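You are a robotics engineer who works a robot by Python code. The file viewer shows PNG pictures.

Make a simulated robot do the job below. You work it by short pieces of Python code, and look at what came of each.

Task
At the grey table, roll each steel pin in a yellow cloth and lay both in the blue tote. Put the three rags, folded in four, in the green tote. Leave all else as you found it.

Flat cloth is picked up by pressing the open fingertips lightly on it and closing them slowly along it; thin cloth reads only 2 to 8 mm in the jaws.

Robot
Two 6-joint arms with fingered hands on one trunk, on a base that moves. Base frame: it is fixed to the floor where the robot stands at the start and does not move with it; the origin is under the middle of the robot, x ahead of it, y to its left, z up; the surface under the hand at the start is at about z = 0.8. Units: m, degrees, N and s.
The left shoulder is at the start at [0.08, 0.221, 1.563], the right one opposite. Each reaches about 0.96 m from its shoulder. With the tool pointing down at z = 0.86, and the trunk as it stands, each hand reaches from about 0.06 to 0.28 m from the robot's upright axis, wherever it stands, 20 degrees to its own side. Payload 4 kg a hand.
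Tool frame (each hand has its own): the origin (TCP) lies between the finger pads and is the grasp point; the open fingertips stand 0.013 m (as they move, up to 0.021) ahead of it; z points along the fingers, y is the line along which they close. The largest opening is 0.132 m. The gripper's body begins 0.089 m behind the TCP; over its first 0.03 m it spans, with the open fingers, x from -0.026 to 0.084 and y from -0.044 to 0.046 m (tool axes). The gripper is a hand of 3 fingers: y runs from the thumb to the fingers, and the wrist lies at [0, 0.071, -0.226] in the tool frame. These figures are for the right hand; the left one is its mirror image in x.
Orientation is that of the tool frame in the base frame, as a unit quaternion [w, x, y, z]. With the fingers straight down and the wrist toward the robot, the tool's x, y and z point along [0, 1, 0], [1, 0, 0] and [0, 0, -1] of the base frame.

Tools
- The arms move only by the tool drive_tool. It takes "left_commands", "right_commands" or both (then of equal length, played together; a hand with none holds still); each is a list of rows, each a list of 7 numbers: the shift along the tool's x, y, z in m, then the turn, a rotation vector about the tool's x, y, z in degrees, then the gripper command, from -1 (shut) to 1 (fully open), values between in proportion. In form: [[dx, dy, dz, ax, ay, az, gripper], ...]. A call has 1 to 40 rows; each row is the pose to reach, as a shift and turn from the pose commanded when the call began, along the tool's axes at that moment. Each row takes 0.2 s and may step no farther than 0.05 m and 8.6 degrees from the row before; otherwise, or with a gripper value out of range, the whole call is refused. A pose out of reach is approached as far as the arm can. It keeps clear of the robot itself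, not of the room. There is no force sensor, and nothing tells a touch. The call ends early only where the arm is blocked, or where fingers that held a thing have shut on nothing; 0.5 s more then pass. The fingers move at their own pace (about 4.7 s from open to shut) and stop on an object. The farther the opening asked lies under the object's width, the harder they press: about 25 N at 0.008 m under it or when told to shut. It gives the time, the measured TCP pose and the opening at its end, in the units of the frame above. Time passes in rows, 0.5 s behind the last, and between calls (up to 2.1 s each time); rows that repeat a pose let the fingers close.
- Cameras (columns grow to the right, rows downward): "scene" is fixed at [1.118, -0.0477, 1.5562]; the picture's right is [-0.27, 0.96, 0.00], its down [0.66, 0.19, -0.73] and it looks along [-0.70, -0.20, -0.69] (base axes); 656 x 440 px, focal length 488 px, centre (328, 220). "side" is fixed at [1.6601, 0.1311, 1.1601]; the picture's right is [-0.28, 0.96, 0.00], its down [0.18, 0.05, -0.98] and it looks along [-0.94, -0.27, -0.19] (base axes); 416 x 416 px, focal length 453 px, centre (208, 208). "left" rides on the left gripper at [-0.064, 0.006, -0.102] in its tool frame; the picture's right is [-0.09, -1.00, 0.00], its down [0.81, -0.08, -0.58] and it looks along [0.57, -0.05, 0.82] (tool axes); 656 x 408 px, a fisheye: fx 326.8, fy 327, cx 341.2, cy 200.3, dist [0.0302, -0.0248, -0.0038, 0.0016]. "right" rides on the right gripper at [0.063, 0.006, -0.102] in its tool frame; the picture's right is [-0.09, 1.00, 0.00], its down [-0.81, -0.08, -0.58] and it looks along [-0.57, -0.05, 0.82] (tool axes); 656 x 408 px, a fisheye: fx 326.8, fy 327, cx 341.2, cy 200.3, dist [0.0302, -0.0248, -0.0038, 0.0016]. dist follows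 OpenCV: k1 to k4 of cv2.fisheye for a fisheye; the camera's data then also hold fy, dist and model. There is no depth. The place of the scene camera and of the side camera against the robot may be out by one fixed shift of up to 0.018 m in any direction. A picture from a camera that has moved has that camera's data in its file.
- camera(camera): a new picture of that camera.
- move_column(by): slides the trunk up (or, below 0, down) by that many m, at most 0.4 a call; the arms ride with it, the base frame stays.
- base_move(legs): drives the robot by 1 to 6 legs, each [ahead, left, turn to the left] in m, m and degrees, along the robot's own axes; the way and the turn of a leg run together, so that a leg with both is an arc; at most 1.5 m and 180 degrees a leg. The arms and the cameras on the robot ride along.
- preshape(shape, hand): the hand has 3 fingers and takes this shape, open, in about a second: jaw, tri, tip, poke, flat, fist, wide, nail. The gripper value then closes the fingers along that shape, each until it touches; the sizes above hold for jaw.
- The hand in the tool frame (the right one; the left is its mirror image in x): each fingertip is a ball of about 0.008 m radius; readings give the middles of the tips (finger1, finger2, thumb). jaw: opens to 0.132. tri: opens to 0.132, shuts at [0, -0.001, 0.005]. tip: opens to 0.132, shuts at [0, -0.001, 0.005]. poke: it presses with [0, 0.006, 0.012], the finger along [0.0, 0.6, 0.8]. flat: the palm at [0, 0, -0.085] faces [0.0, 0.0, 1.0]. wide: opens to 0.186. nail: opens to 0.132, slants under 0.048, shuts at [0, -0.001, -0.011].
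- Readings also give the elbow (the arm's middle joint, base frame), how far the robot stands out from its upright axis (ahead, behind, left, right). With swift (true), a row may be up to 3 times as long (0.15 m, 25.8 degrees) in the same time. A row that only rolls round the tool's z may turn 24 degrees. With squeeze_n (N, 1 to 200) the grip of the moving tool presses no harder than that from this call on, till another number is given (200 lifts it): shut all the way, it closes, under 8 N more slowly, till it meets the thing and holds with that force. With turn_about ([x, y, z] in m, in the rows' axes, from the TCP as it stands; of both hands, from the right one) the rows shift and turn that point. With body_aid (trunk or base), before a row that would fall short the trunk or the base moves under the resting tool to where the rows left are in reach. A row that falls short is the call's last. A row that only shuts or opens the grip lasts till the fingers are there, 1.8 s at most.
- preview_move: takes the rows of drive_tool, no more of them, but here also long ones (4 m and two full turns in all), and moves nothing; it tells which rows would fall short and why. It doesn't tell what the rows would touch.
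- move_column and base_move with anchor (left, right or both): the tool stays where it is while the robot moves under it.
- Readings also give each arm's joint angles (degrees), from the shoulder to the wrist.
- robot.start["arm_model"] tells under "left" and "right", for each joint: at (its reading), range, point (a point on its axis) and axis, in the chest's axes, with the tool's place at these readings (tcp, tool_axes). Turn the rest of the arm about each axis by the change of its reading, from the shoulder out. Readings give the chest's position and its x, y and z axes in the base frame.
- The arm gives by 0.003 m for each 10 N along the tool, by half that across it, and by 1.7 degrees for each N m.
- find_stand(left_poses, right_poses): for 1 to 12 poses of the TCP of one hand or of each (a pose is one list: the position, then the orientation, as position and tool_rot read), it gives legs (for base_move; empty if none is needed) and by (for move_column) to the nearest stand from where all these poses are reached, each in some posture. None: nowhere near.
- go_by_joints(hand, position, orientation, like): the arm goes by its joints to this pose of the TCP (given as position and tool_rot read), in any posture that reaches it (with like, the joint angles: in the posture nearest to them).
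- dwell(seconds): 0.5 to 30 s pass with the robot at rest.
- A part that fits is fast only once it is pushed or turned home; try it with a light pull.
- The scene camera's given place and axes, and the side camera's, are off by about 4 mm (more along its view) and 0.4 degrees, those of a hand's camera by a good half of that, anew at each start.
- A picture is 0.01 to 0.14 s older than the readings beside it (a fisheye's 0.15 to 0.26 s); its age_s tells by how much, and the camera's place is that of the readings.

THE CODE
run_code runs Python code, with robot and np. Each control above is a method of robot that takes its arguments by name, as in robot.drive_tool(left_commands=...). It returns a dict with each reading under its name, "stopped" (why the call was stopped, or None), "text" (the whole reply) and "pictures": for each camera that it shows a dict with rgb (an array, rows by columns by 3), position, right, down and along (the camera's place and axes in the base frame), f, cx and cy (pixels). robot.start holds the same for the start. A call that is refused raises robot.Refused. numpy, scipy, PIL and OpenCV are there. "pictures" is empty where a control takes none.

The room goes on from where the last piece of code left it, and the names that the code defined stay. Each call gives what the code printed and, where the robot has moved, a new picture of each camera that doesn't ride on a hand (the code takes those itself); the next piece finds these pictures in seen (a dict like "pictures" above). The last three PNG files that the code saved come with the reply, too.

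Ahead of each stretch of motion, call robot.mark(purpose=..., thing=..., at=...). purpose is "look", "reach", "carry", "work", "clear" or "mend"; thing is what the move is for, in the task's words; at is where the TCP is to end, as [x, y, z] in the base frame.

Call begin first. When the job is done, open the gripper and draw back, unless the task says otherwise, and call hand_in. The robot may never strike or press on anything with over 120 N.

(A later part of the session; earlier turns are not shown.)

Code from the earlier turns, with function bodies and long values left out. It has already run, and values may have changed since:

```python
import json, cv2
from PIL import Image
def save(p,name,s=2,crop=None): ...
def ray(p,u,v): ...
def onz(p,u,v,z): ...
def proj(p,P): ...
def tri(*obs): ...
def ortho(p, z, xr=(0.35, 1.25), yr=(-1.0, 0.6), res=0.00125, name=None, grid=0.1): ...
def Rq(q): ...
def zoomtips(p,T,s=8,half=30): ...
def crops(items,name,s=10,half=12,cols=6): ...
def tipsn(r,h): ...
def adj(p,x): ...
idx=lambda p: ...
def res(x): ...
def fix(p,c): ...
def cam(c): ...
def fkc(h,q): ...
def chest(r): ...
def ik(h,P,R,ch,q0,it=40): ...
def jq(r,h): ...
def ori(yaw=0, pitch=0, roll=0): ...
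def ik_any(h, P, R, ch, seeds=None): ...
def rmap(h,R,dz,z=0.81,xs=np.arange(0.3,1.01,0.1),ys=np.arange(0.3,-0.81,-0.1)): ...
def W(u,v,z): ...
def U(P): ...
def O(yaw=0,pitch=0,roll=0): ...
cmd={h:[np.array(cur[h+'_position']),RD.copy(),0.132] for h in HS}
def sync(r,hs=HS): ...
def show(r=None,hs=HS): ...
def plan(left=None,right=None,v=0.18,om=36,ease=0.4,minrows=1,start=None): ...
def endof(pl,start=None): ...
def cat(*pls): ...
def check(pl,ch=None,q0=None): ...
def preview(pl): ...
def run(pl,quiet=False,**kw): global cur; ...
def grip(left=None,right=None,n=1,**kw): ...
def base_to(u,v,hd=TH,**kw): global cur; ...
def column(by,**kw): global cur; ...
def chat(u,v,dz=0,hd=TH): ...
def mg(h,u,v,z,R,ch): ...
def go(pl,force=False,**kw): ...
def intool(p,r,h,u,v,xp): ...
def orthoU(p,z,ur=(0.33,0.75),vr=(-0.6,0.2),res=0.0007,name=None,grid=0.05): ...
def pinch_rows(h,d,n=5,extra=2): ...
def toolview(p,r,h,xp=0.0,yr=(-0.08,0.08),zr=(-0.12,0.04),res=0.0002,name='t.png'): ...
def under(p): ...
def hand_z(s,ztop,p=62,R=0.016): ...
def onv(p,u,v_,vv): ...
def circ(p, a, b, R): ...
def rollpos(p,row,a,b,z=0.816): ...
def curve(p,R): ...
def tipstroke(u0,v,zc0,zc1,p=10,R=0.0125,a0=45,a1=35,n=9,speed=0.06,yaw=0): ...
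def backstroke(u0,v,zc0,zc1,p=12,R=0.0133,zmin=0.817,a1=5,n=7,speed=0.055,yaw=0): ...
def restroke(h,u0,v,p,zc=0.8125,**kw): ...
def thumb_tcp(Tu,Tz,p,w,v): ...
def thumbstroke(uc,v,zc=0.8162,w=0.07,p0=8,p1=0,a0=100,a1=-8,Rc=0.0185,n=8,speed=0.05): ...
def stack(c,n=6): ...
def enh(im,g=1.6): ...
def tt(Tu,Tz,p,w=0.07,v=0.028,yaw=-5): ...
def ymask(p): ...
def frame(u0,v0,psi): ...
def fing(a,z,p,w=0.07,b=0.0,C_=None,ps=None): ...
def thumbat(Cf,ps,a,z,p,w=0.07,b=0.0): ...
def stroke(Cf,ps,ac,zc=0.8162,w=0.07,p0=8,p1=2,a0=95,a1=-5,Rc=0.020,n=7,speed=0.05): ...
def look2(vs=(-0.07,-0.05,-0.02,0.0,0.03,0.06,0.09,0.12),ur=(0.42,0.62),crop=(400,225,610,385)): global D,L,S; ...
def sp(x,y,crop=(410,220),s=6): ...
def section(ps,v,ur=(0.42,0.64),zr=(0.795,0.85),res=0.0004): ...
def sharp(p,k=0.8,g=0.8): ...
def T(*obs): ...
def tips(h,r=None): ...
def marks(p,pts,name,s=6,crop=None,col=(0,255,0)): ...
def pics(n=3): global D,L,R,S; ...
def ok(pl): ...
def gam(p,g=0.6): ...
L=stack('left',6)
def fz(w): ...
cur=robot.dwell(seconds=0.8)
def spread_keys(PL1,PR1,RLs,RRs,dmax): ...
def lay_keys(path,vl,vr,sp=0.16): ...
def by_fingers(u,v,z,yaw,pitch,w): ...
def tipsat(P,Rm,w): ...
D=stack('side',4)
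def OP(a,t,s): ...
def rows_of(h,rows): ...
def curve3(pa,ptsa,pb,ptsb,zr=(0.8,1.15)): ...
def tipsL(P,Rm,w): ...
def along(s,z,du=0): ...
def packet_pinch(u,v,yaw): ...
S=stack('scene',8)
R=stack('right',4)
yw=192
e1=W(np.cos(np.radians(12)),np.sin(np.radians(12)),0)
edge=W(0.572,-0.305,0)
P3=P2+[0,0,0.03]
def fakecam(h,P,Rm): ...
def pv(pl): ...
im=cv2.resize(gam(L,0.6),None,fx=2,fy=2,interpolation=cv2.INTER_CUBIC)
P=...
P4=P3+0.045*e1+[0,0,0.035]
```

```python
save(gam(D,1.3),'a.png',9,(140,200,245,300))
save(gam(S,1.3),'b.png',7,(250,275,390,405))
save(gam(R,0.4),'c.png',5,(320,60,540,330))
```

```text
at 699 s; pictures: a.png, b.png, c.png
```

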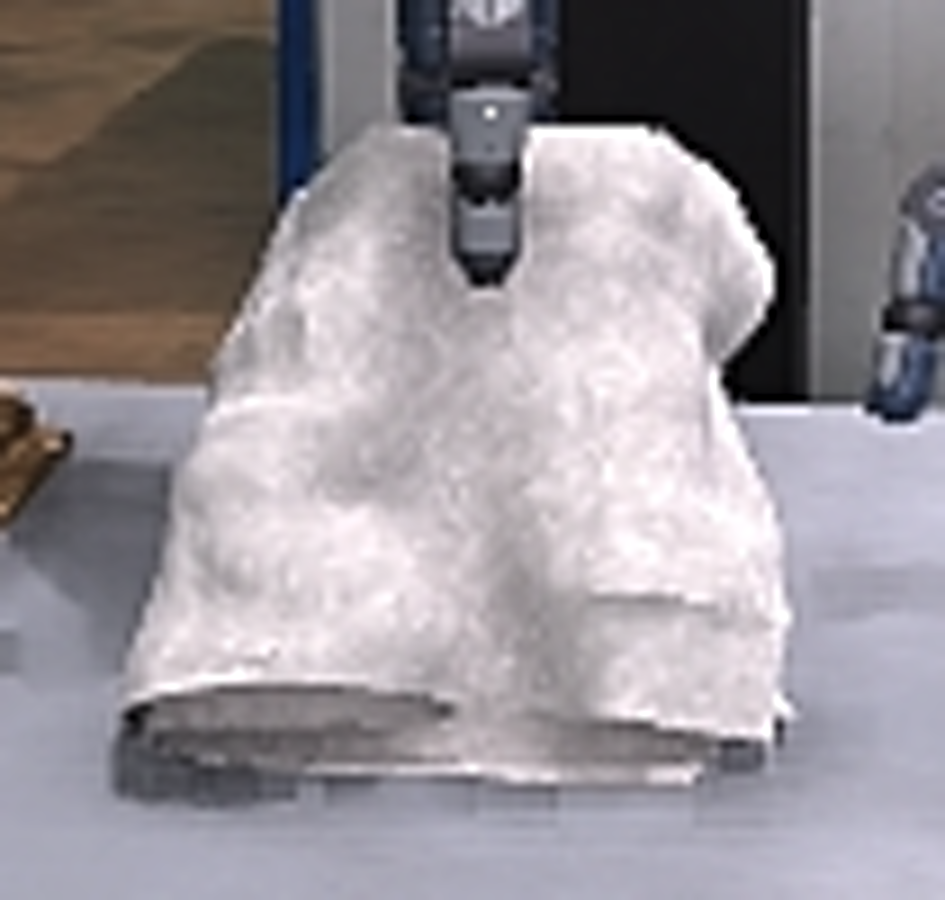

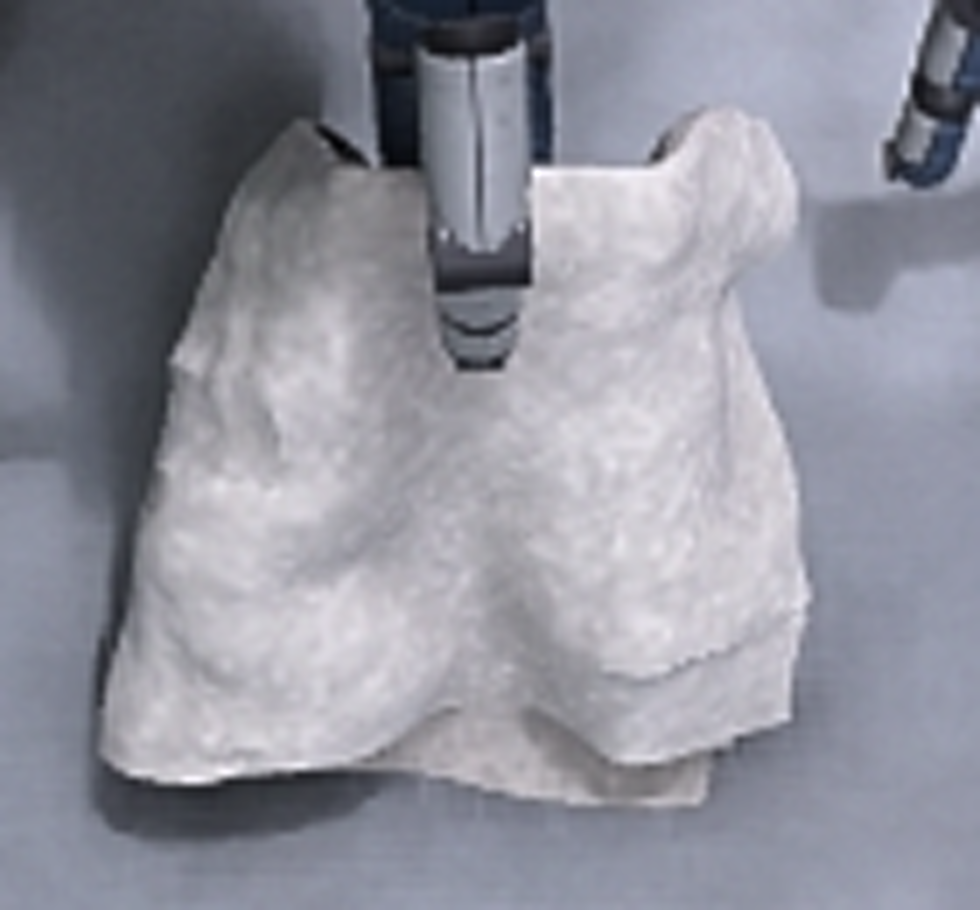

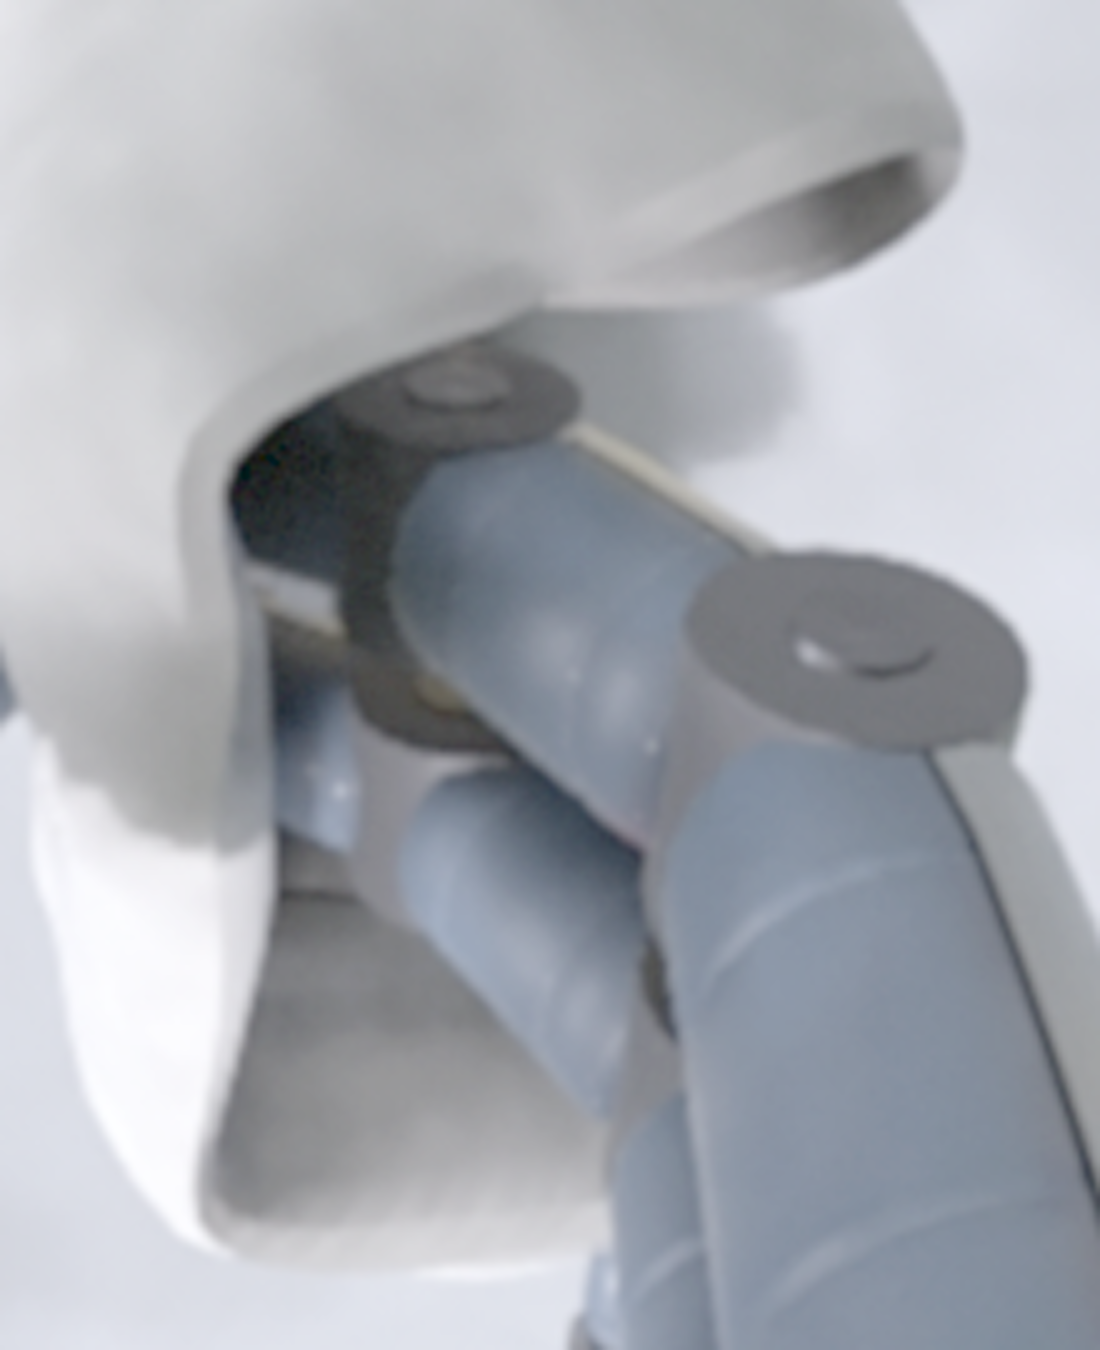

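```python
Pe=W(0.838,-0.825,0.985)
robot.mark(purpose='carry',thing='white rag, folded in four',at=list(map(float,W(0.838,-0.765,0.835))))
pl=plan(right=[(W(0.725,-0.33,1.005),O(172,-22,-3),0.0),(W(0.81,-0.51,1.055),O(132,-25,-8)),(W(0.838,-0.71,1.05),O(100,-30,-6)),(Pe,O(90,-34,-3))],v=0.17,om=32,ease=0.6)
go(pl)
pics(3);save(gam(R,0.7),'a.png',2)
```

```text
right 23 rows margins [38, 37, 35, 33, 32, 32, 32, 31, 32, 32, 34, 35, 38, 39, 38, 37, 36, 36, 37, 39, 40, 40, 40] q end [ 14.  19.  70. -74. -74. -90.] maxdq 6
NOTE ["right joints allow a turn about the tool's z of: [280.0, -60.0]"]
t 704.8 stopped None base [0.3008, -0.2602, 9.1] chest z 1.5223
  right uvz [ 0.8375 -0.8259  0.9849] err mm [-0.5 -0.9 -0.1] deg [-0.2 -0.3  0.1] w 0.0 tips [[0.0113, 0.0051, 0.0051], [-0.0121, 0.0064, 0.0063], [0.0005, -0.0082, 0.004]] q [14.2, 18.3, 0.0, 70.5, -74.0, -74.1, -90.3]
at 705 s; pictures: scene, side, a.png
```

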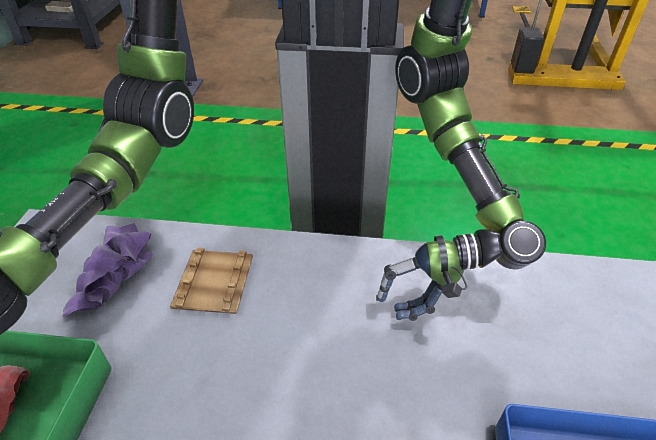

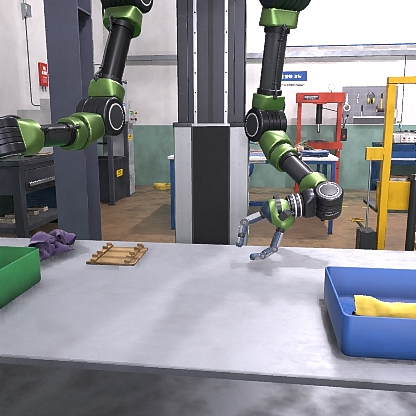

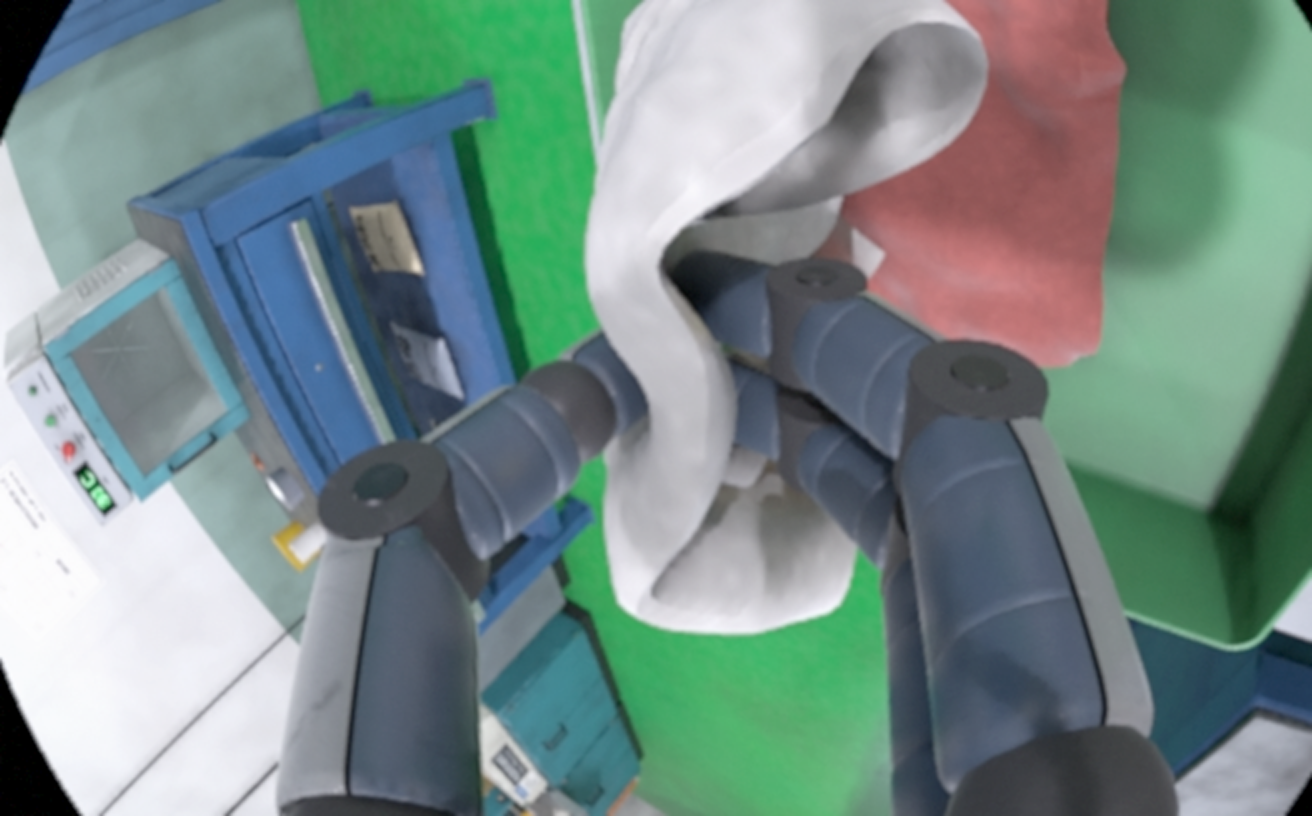

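```python
Pt=np.array(cur['right_position']);print('cam',U(R['position']).round(3))
def at_dist(p,x,y,P,d):
    r=ray(p,x,y);r=r/np.linalg.norm(r);o=p['position']-P;b=o@r;c=o@o-d*d;t=-b+np.sqrt(max(b*b-c,0));return U(p['position']+t*r)
for nm,(x,y),d in [('corner',(441,126),0.145),('corner',(441,126),0.12),('spine top',(488,30),0.085),('left tube end',(420,300),0.085),('bottom?',(305,45),0.13)]:
    print(nm,at_dist(R,x,y,Pt,d).round(3))
im=cv2.resize(gam(R,0.7),None,fx=2,fy=2,interpolation=cv2.INTER_CUBIC)
for dv,c in ((0.03,(255,0,0)),(0,(0,255,0)),(-0.03,(0,0,255)),(-0.06,(255,0,255))):
    for du in np.linspace(-0.09,0.10,20):
        x,y=proj(R,Pt+W(du,dv,-0.12));cv2.circle(im,(int(x*2),int(y*2)),3,c,-1)
Image.fromarray(im).save('a.png')
save(gam(R,0.6),'b.png',5,(280,0,520,200))
orthoU(dict(R,rgb=gam(R,0.7)),0.812,(0.70,1.0),(-0.96,-0.62),0.0004,'c.png',0.025)
```

```text
cam [ 0.769 -0.765  1.063]
corner [ 0.877 -0.832  0.845]
corner [ 0.866 -0.825  0.868]
spine top [ 0.789 -0.789  0.925]
left tube end [ 0.915 -0.795  0.967]
bottom? [ 0.811 -0.913  0.892]
at 705 s; pictures: a.png, b.png, c.png
```

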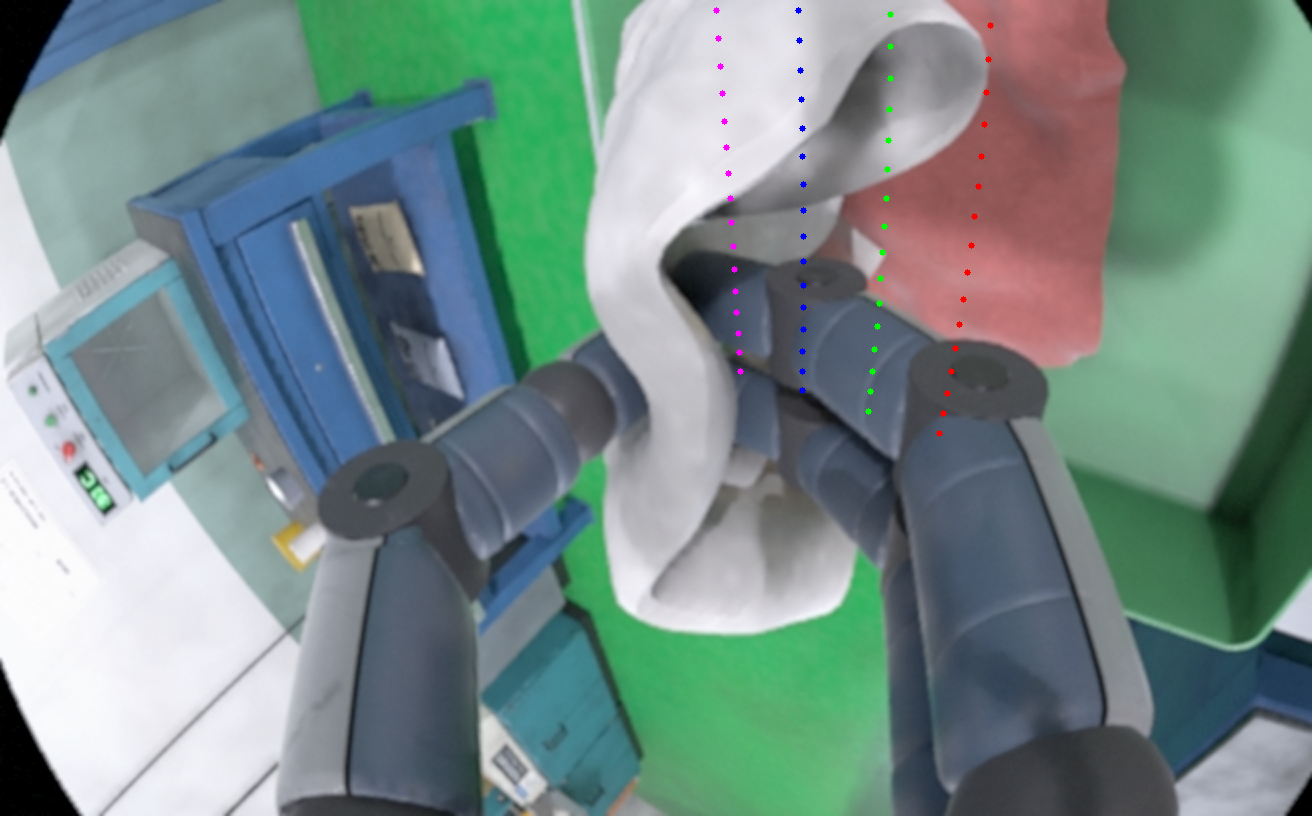

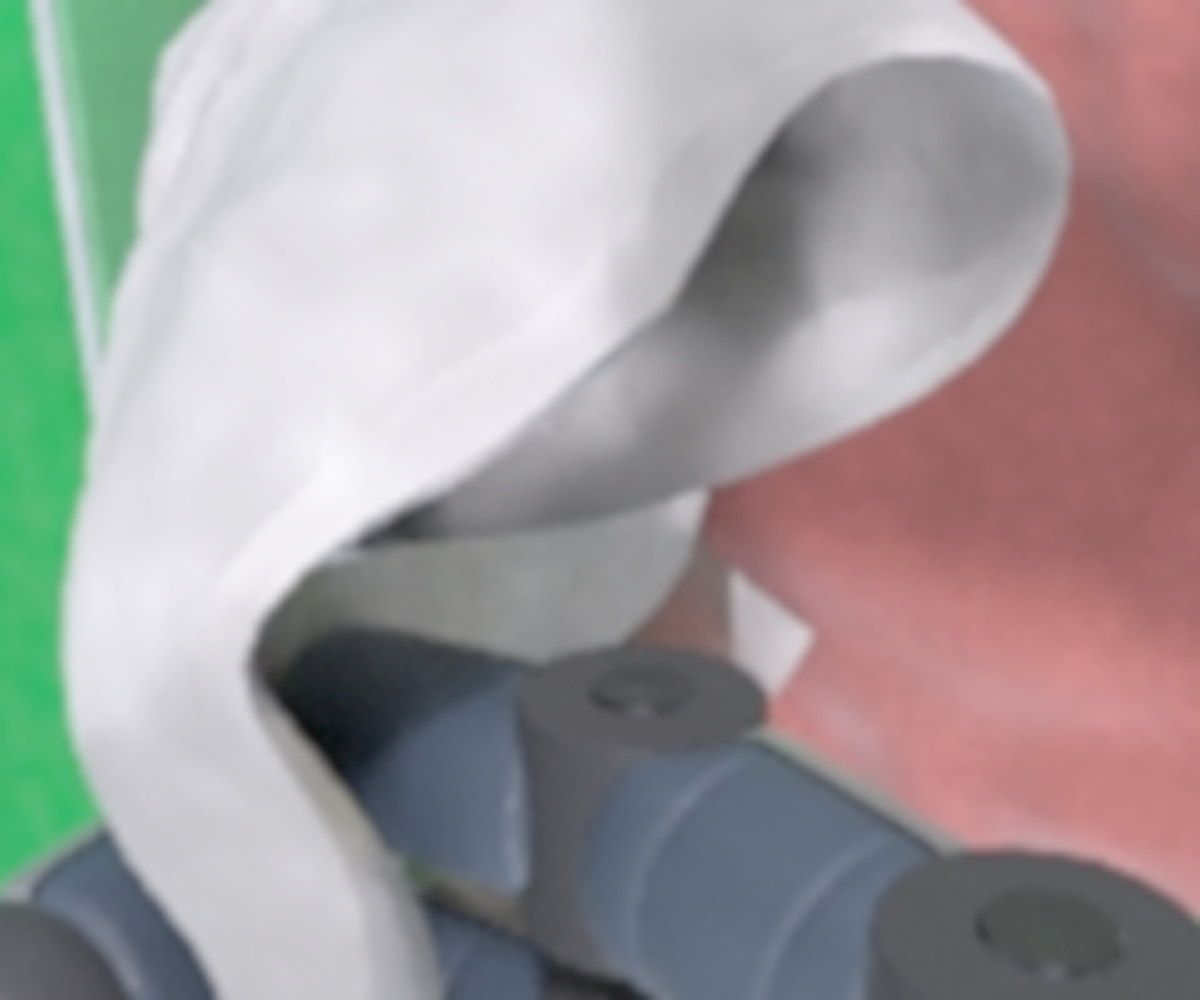

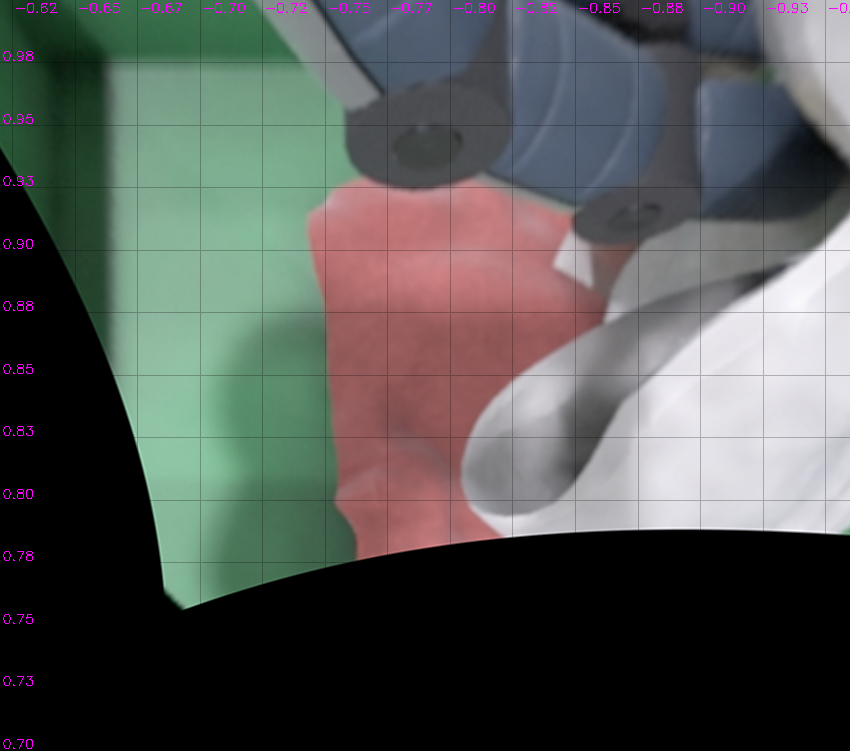

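```python
pl=plan(right=[(W(0.838,-0.765,0.985),O(90,24,-8),0.0)],om=35,ease=0.5)
q=check(pl);print(pv(pl))
st={'right':pl['right'][-1],'left':cmd['left']}
pl2=plan(right=[(W(0.838,-0.745,0.945),O(90,26,-8),0.0),(W(0.838,-0.775,0.885),O(90,26,-8)),(W(0.838,-0.81,0.84),O(90,22,-10))],v=0.08,start=st)
check(pl2,q0=q)
```

```text
right 11 rows margins [40, 40, 39, 38, 36, 35, 33, 31, 29, 29, 28] q end [  31.   25.   75.  -11.  -86. -116.] maxdq 8
ok
right 13 rows margins [29, 30, 31, 33, 36, 39, 42, 46, 46, 42, 37, 32, 31] q end [  34.   35.   33.  -14.  -52. -112.] maxdq 5
at 705 s; pictures: scene, side
```

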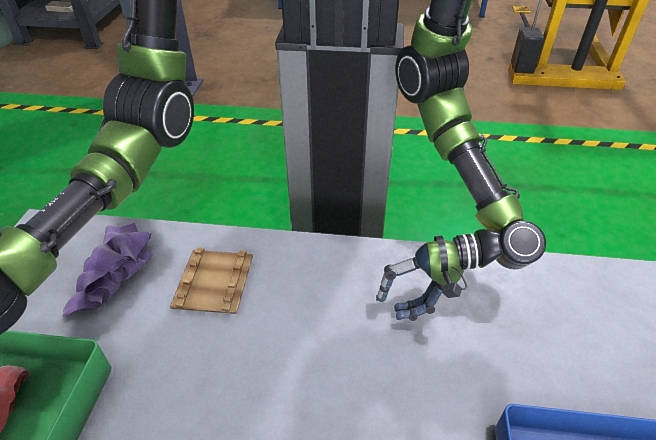

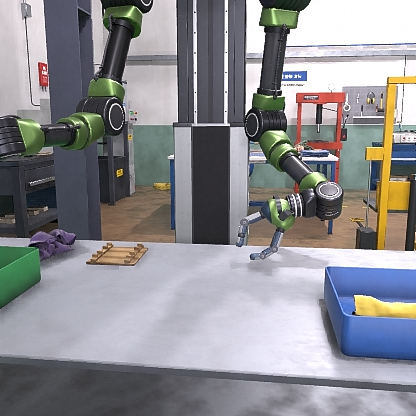

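```python
go(plan(right=[(W(0.838,-0.765,0.985),O(90,24,-3),0.0)],om=35,ease=0.5))
pics(3);save(gam(R,0.7),'a.png',2);save(gam(S,0.8),'b.png',5,(0,280,160,440));save(gam(D,0.8),'c.png',6,(0,150,110,320))
```

```text
right 11 rows margins [40, 40, 39, 37, 35, 33, 31, 29, 27, 26, 26] q end [  30.   28.   70.  -13.  -88. -118.] maxdq 8
NOTE ["right joints allow a turn about the tool's z of: [80.0, -50.0]"]
t 707.6 stopped None base [0.3008, -0.2602, 9.1] chest z 1.5223
  right uvz [ 0.8378 -0.7651  0.9845] err mm [-0.2 -0.1 -0.5] deg [-0.2 -0.1 -0.1] w 0.0 tips [[0.0113, 0.0051, 0.0051], [-0.012, 0.0058, 0.0061], [0.0, -0.0064, 0.0044]] q [29.6, 27.4, 0.0, 71.2, -13.0, -88.4, -118.0]
at 709 s; pictures: scene, side, a.png, b.png, c.png
```

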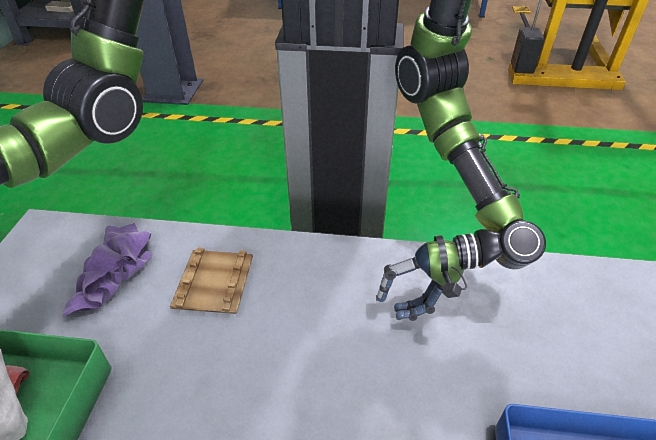

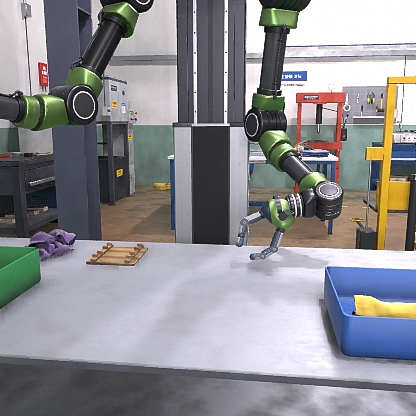

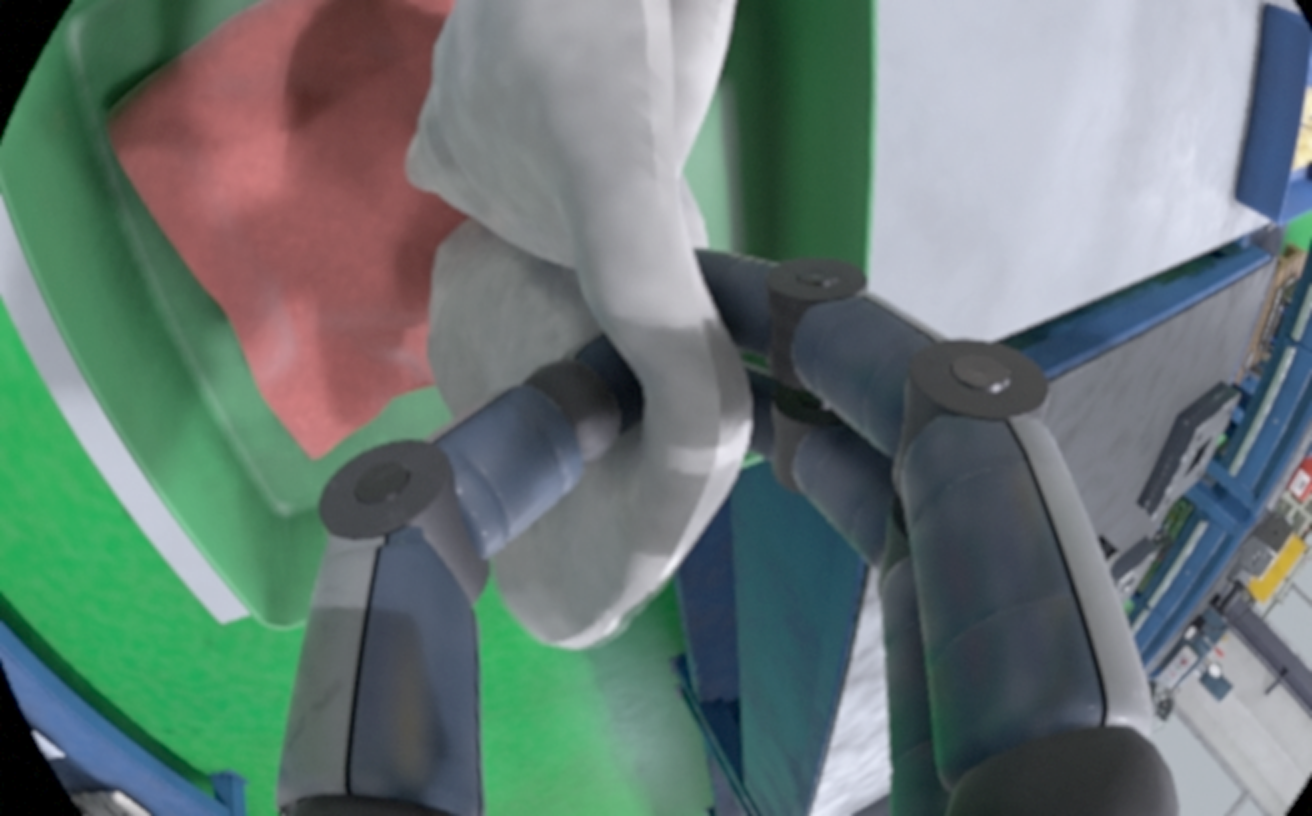

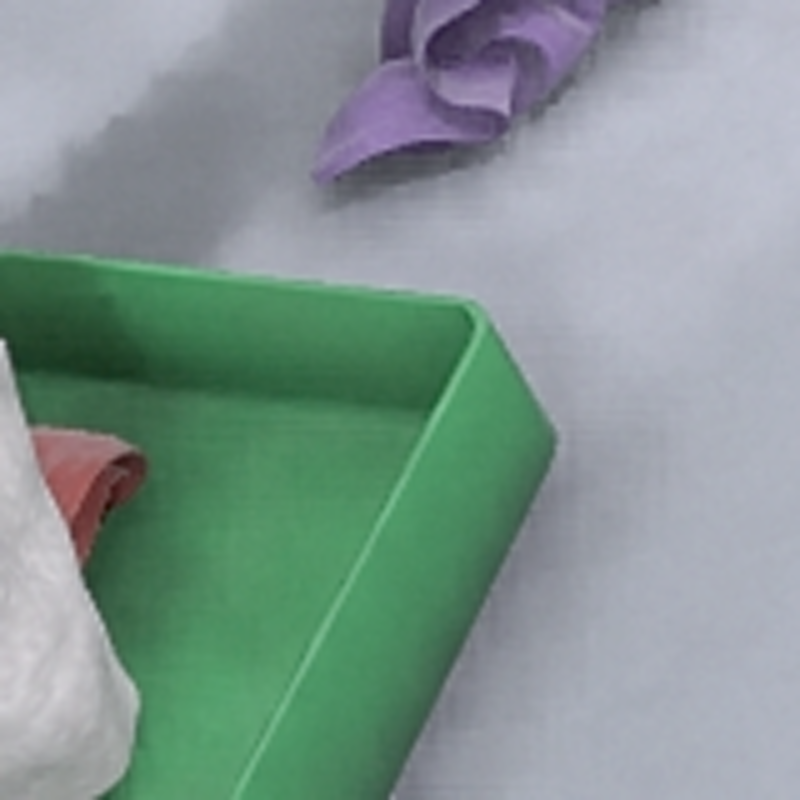

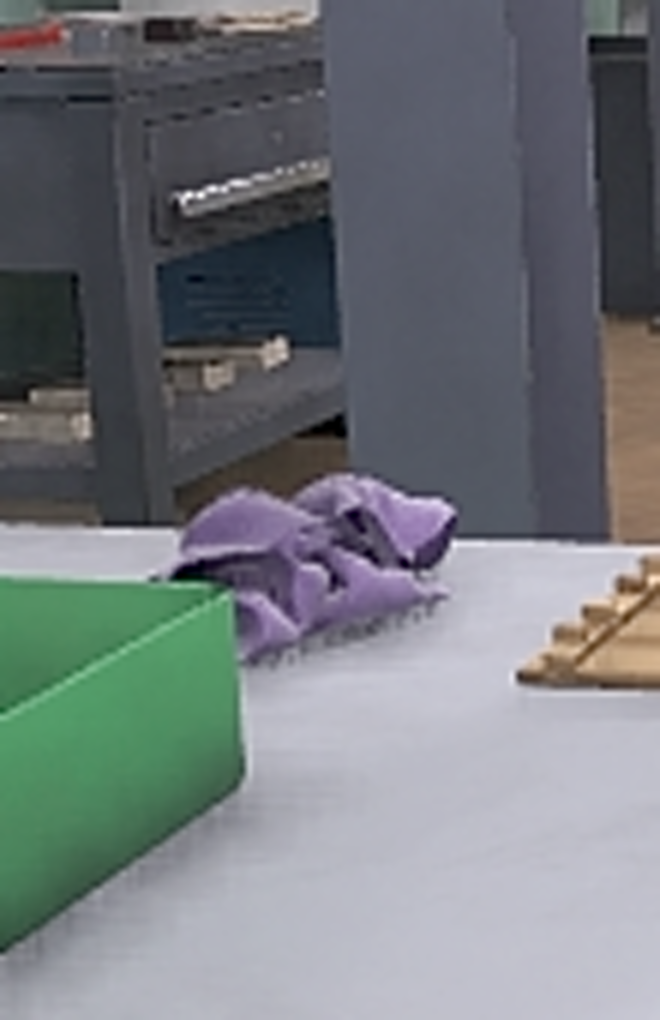

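```python
Pt=np.array(cur['right_position']);print('cam',U(R['position']).round(3))
for nm,(x,y),d in [('bit',(352,118),0.14),('near bulge',(204,85),0.125),('valley',(235,108),0.115),('far bulge',(215,165),0.13),('left tube end',(285,322),0.085),('spine top',(340,0),0.075)]:
    print(nm,at_dist(R,x,y,Pt,d).round(3))
im=cv2.resize(gam(R,0.7),None,fx=2,fy=2,interpolation=cv2.INTER_CUBIC)
for dv,c in ((0.06,(255,128,0)),(0.03,(255,0,0)),(0,(0,255,0)),(-0.03,(0,0,255))):
    for du in np.linspace(-0.09,0.10,20):
        x,y=proj(R,Pt+W(du,dv,-0.115));cv2.circle(im,(int(x*2),int(y*2)),3,c,-1)
Image.fromarray(im).save('a.png')
im=cv2.resize(gam(S,0.8)[280:440,0:160],None,fx=5,fy=5,interpolation=cv2.INTER_CUBIC)
for dv,c in ((0.06,(255,128,0)),(0.03,(255,0,0)),(0,(0,255,0)),(-0.03,(0,0,255))):
    for du in np.linspace(-0.09,0.10,20):
        x,y=proj(S,Pt+W(du,dv,-0.115));cv2.circle(im,(int(x*5),int((y-280)*5)),3,c,-1)
Image.fromarray(im).save('b.png')
print(proj(S,Pt),proj(S,Pt+W(-0.07,0,0)))
```

```text
cam [ 0.769 -0.798  1.077]
bit [ 0.873 -0.704  0.863]
near bulge [ 0.819 -0.804  0.867]
valley [ 0.839 -0.788  0.872]
far bulge [ 0.875 -0.812  0.869]
left tube end [ 0.914 -0.802  0.981]
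spine top [ 0.778 -0.741  0.946]
[-62.88046469 368.00094523] [-28.53377368 323.2521161 ]
at 709 s; pictures: a.png, b.png
```

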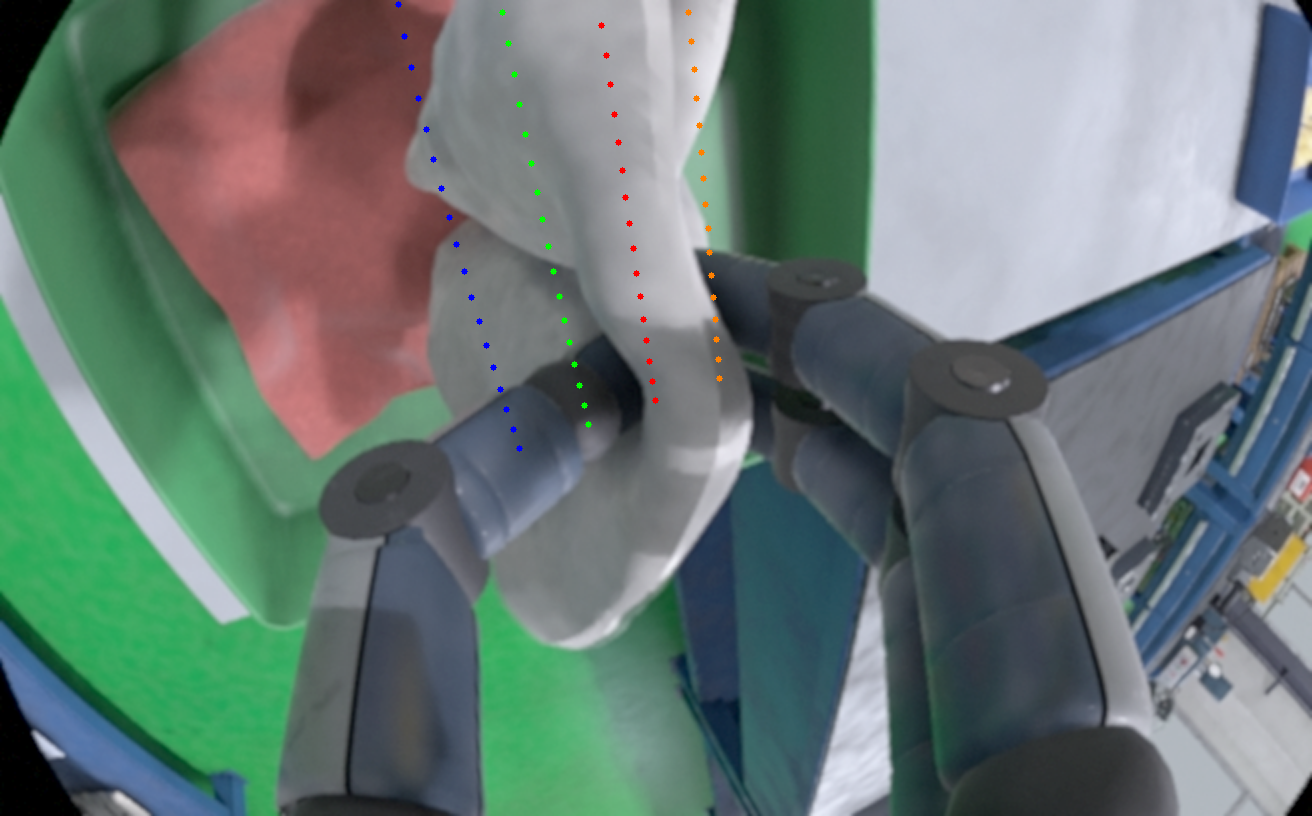

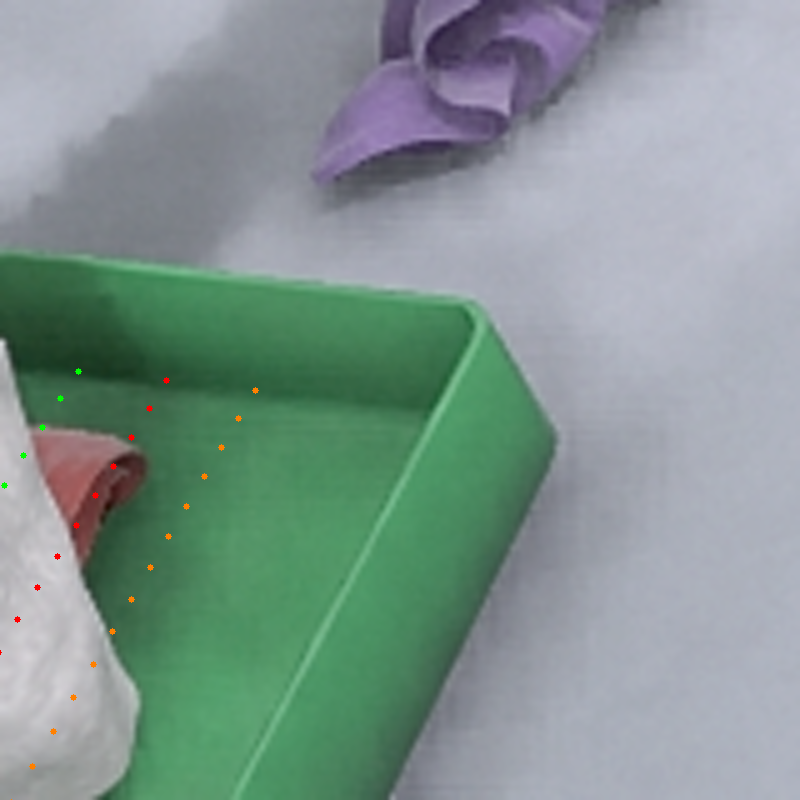

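```python
robot.mark(purpose='carry',thing='white rag, folded in four',at=list(map(float,W(0.838,-0.82,0.84))))
go(plan(right=[(W(0.838,-0.738,0.962),O(90,36,-3),0.0),(W(0.838,-0.75,0.932),O(90,38,-3)),(W(0.838,-0.775,0.912),O(90,37,-4))],v=0.06,om=25,ease=0.4))
pics(3);save(gam(R,0.7),'a.png',2);save(gam(S,0.8),'b.png',5,(0,280,160,440))
```

```text
right 11 rows margins [26, 26, 26, 27, 29, 31, 34, 36, 39, 39, 38] q end [  35.   37.   40.   -1.  -73. -122.] maxdq 5
NOTE ["right joints allow a turn about the tool's z of: [20.0, -40.0]"]
t 711.5 stopped None base [0.3008, -0.2602, 9.1] chest z 1.5223
  right uvz [ 0.8377 -0.776   0.9112] err mm [-0.3 -1.  -0.8] deg [ 0.1 -0.2  0.1] w 0.0 tips [[0.0113, 0.0051, 0.0051], [-0.012, 0.0058, 0.0061], [0.0, -0.0064, 0.0044]] q [35.3, 36.6, 0.0, 41.3, -0.6, -73.4, -122.1]
at 711 s; pictures: scene, side, a.png, b.png
```

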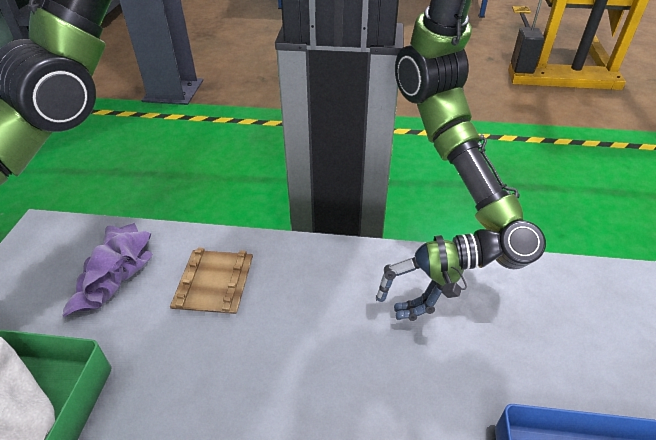

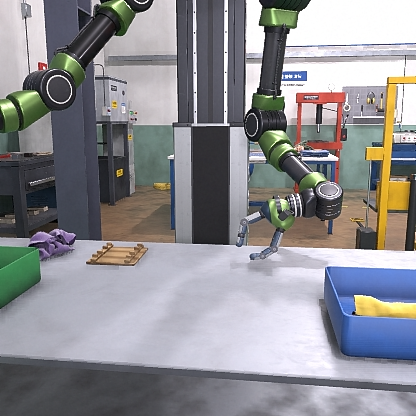

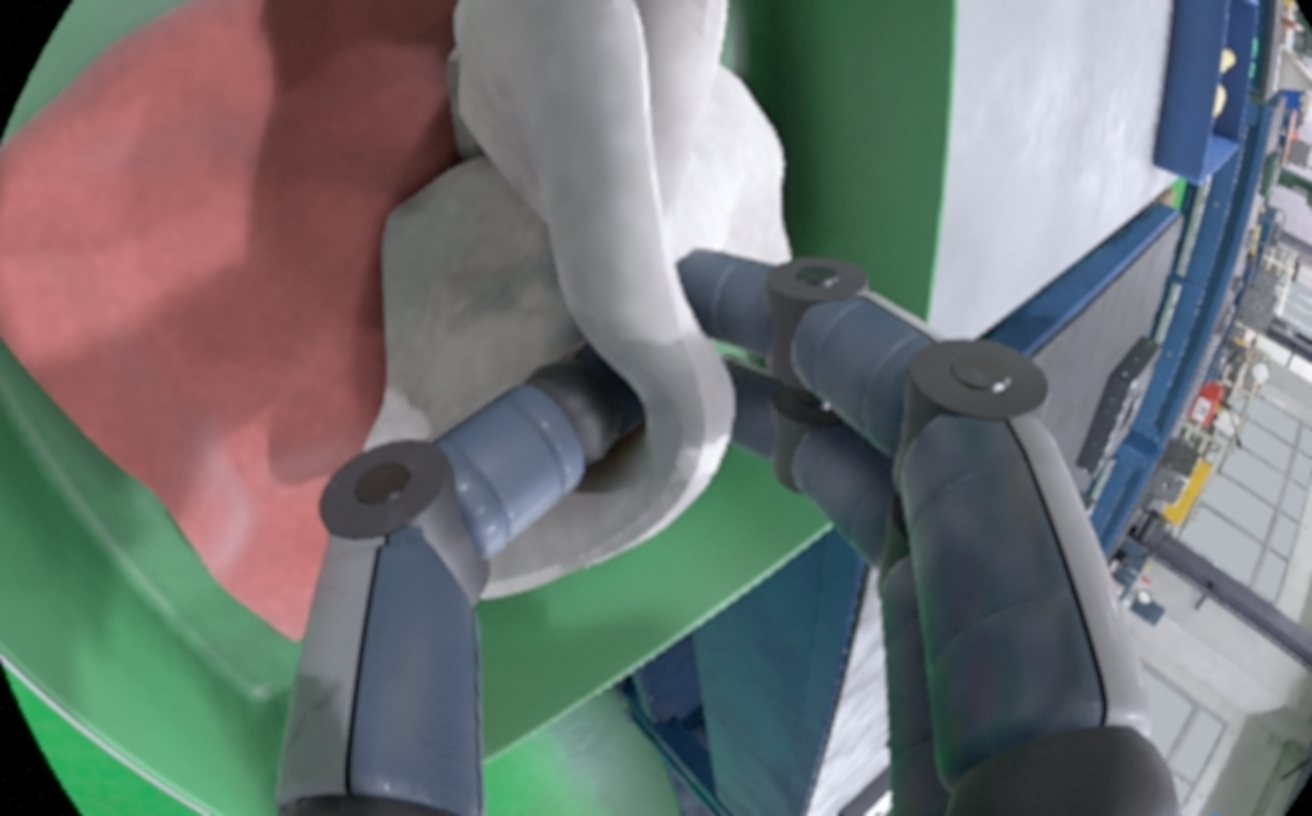

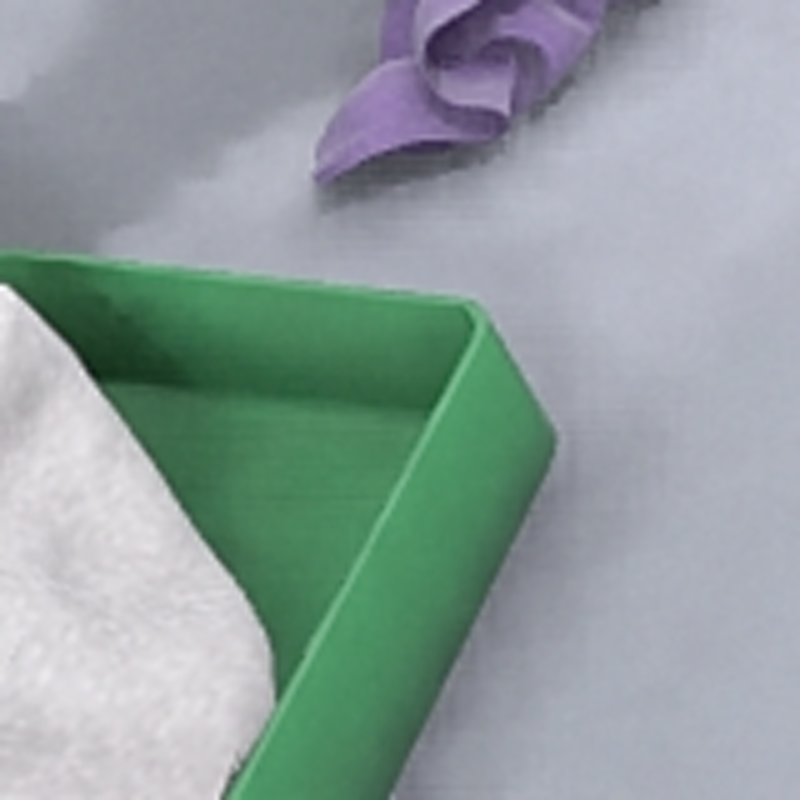

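```python
Pt=np.array(cur['right_position']);print('cam',U(R['position']).round(3))
for nm,(x,y) in [('valley',(240,78)),('bulge a',(195,105)),('bulge b',(193,195)),('bulge c',(182,222)),('near',(225,30)),('near2',(228,70)),('trail a',(362,33)),('trail b',(390,75)),('trail c',(395,128))]:
    print(nm,[U(onz(R,x,y,z)).round(3).tolist() for z in (0.815,0.84,0.865)],[round(np.linalg.norm(onz(R,x,y,z)-Pt),3) for z in (0.815,0.84,0.865)])
print([U(onz(S,x,y,0.815)).round(3) for x,y in ((54,415),(45,440))])
save(gam(R,0.55),'a.png',4,(130,0,430,320))
```

```text
cam [ 0.768 -0.83   0.992]
valley [[0.817, -0.771, 0.815], [0.81, -0.779, 0.84], [0.803, -0.788, 0.865]] [np.float64(0.099), np.float64(0.076), np.float64(0.059)]
bulge a [[0.823, -0.8, 0.815], [0.815, -0.804, 0.84], [0.807, -0.809, 0.865]] [np.float64(0.1), np.float64(0.08), np.float64(0.064)]
bulge b [[0.875, -0.82, 0.815], [0.86, -0.821, 0.84], [0.845, -0.822, 0.865]] [np.float64(0.112), np.float64(0.087), np.float64(0.066)]
bulge c [[0.889, -0.833, 0.815], [0.872, -0.833, 0.84], [0.855, -0.832, 0.865]] [np.float64(0.123), np.float64(0.097), np.float64(0.075)]
near [[0.788, -0.774, 0.815], [0.785, -0.782, 0.84], [0.782, -0.789, 0.865]] [np.float64(0.108), np.float64(0.089), np.float64(0.073)]
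near2 [[0.81, -0.777, 0.815], [0.804, -0.784, 0.84], [0.798, -0.792, 0.865]] [np.float64(0.1), np.float64(0.079), np.float64(0.063)]
trail a [[0.81, -0.68, 0.815], [0.804, -0.701, 0.84], [0.798, -0.722, 0.865]] [np.float64(0.139), np.float64(0.109), np.float64(0.081)]
trail b [[0.847, -0.654, 0.815], [0.836, -0.679, 0.84], [0.825, -0.704, 0.865]] [np.float64(0.155), np.float64(0.12), np.float64(0.087)]
trail c [[0.896, -0.649, 0.815], [0.878, -0.675, 0.84], [0.86, -0.7, 0.865]] [np.float64(0.169), np.float64(0.13), np.float64(0.092)]
[array([ 0.814, -0.686,  0.815]), array([ 0.852, -0.68 ,  0.815])]
at 711 s; pictures: a.png
```

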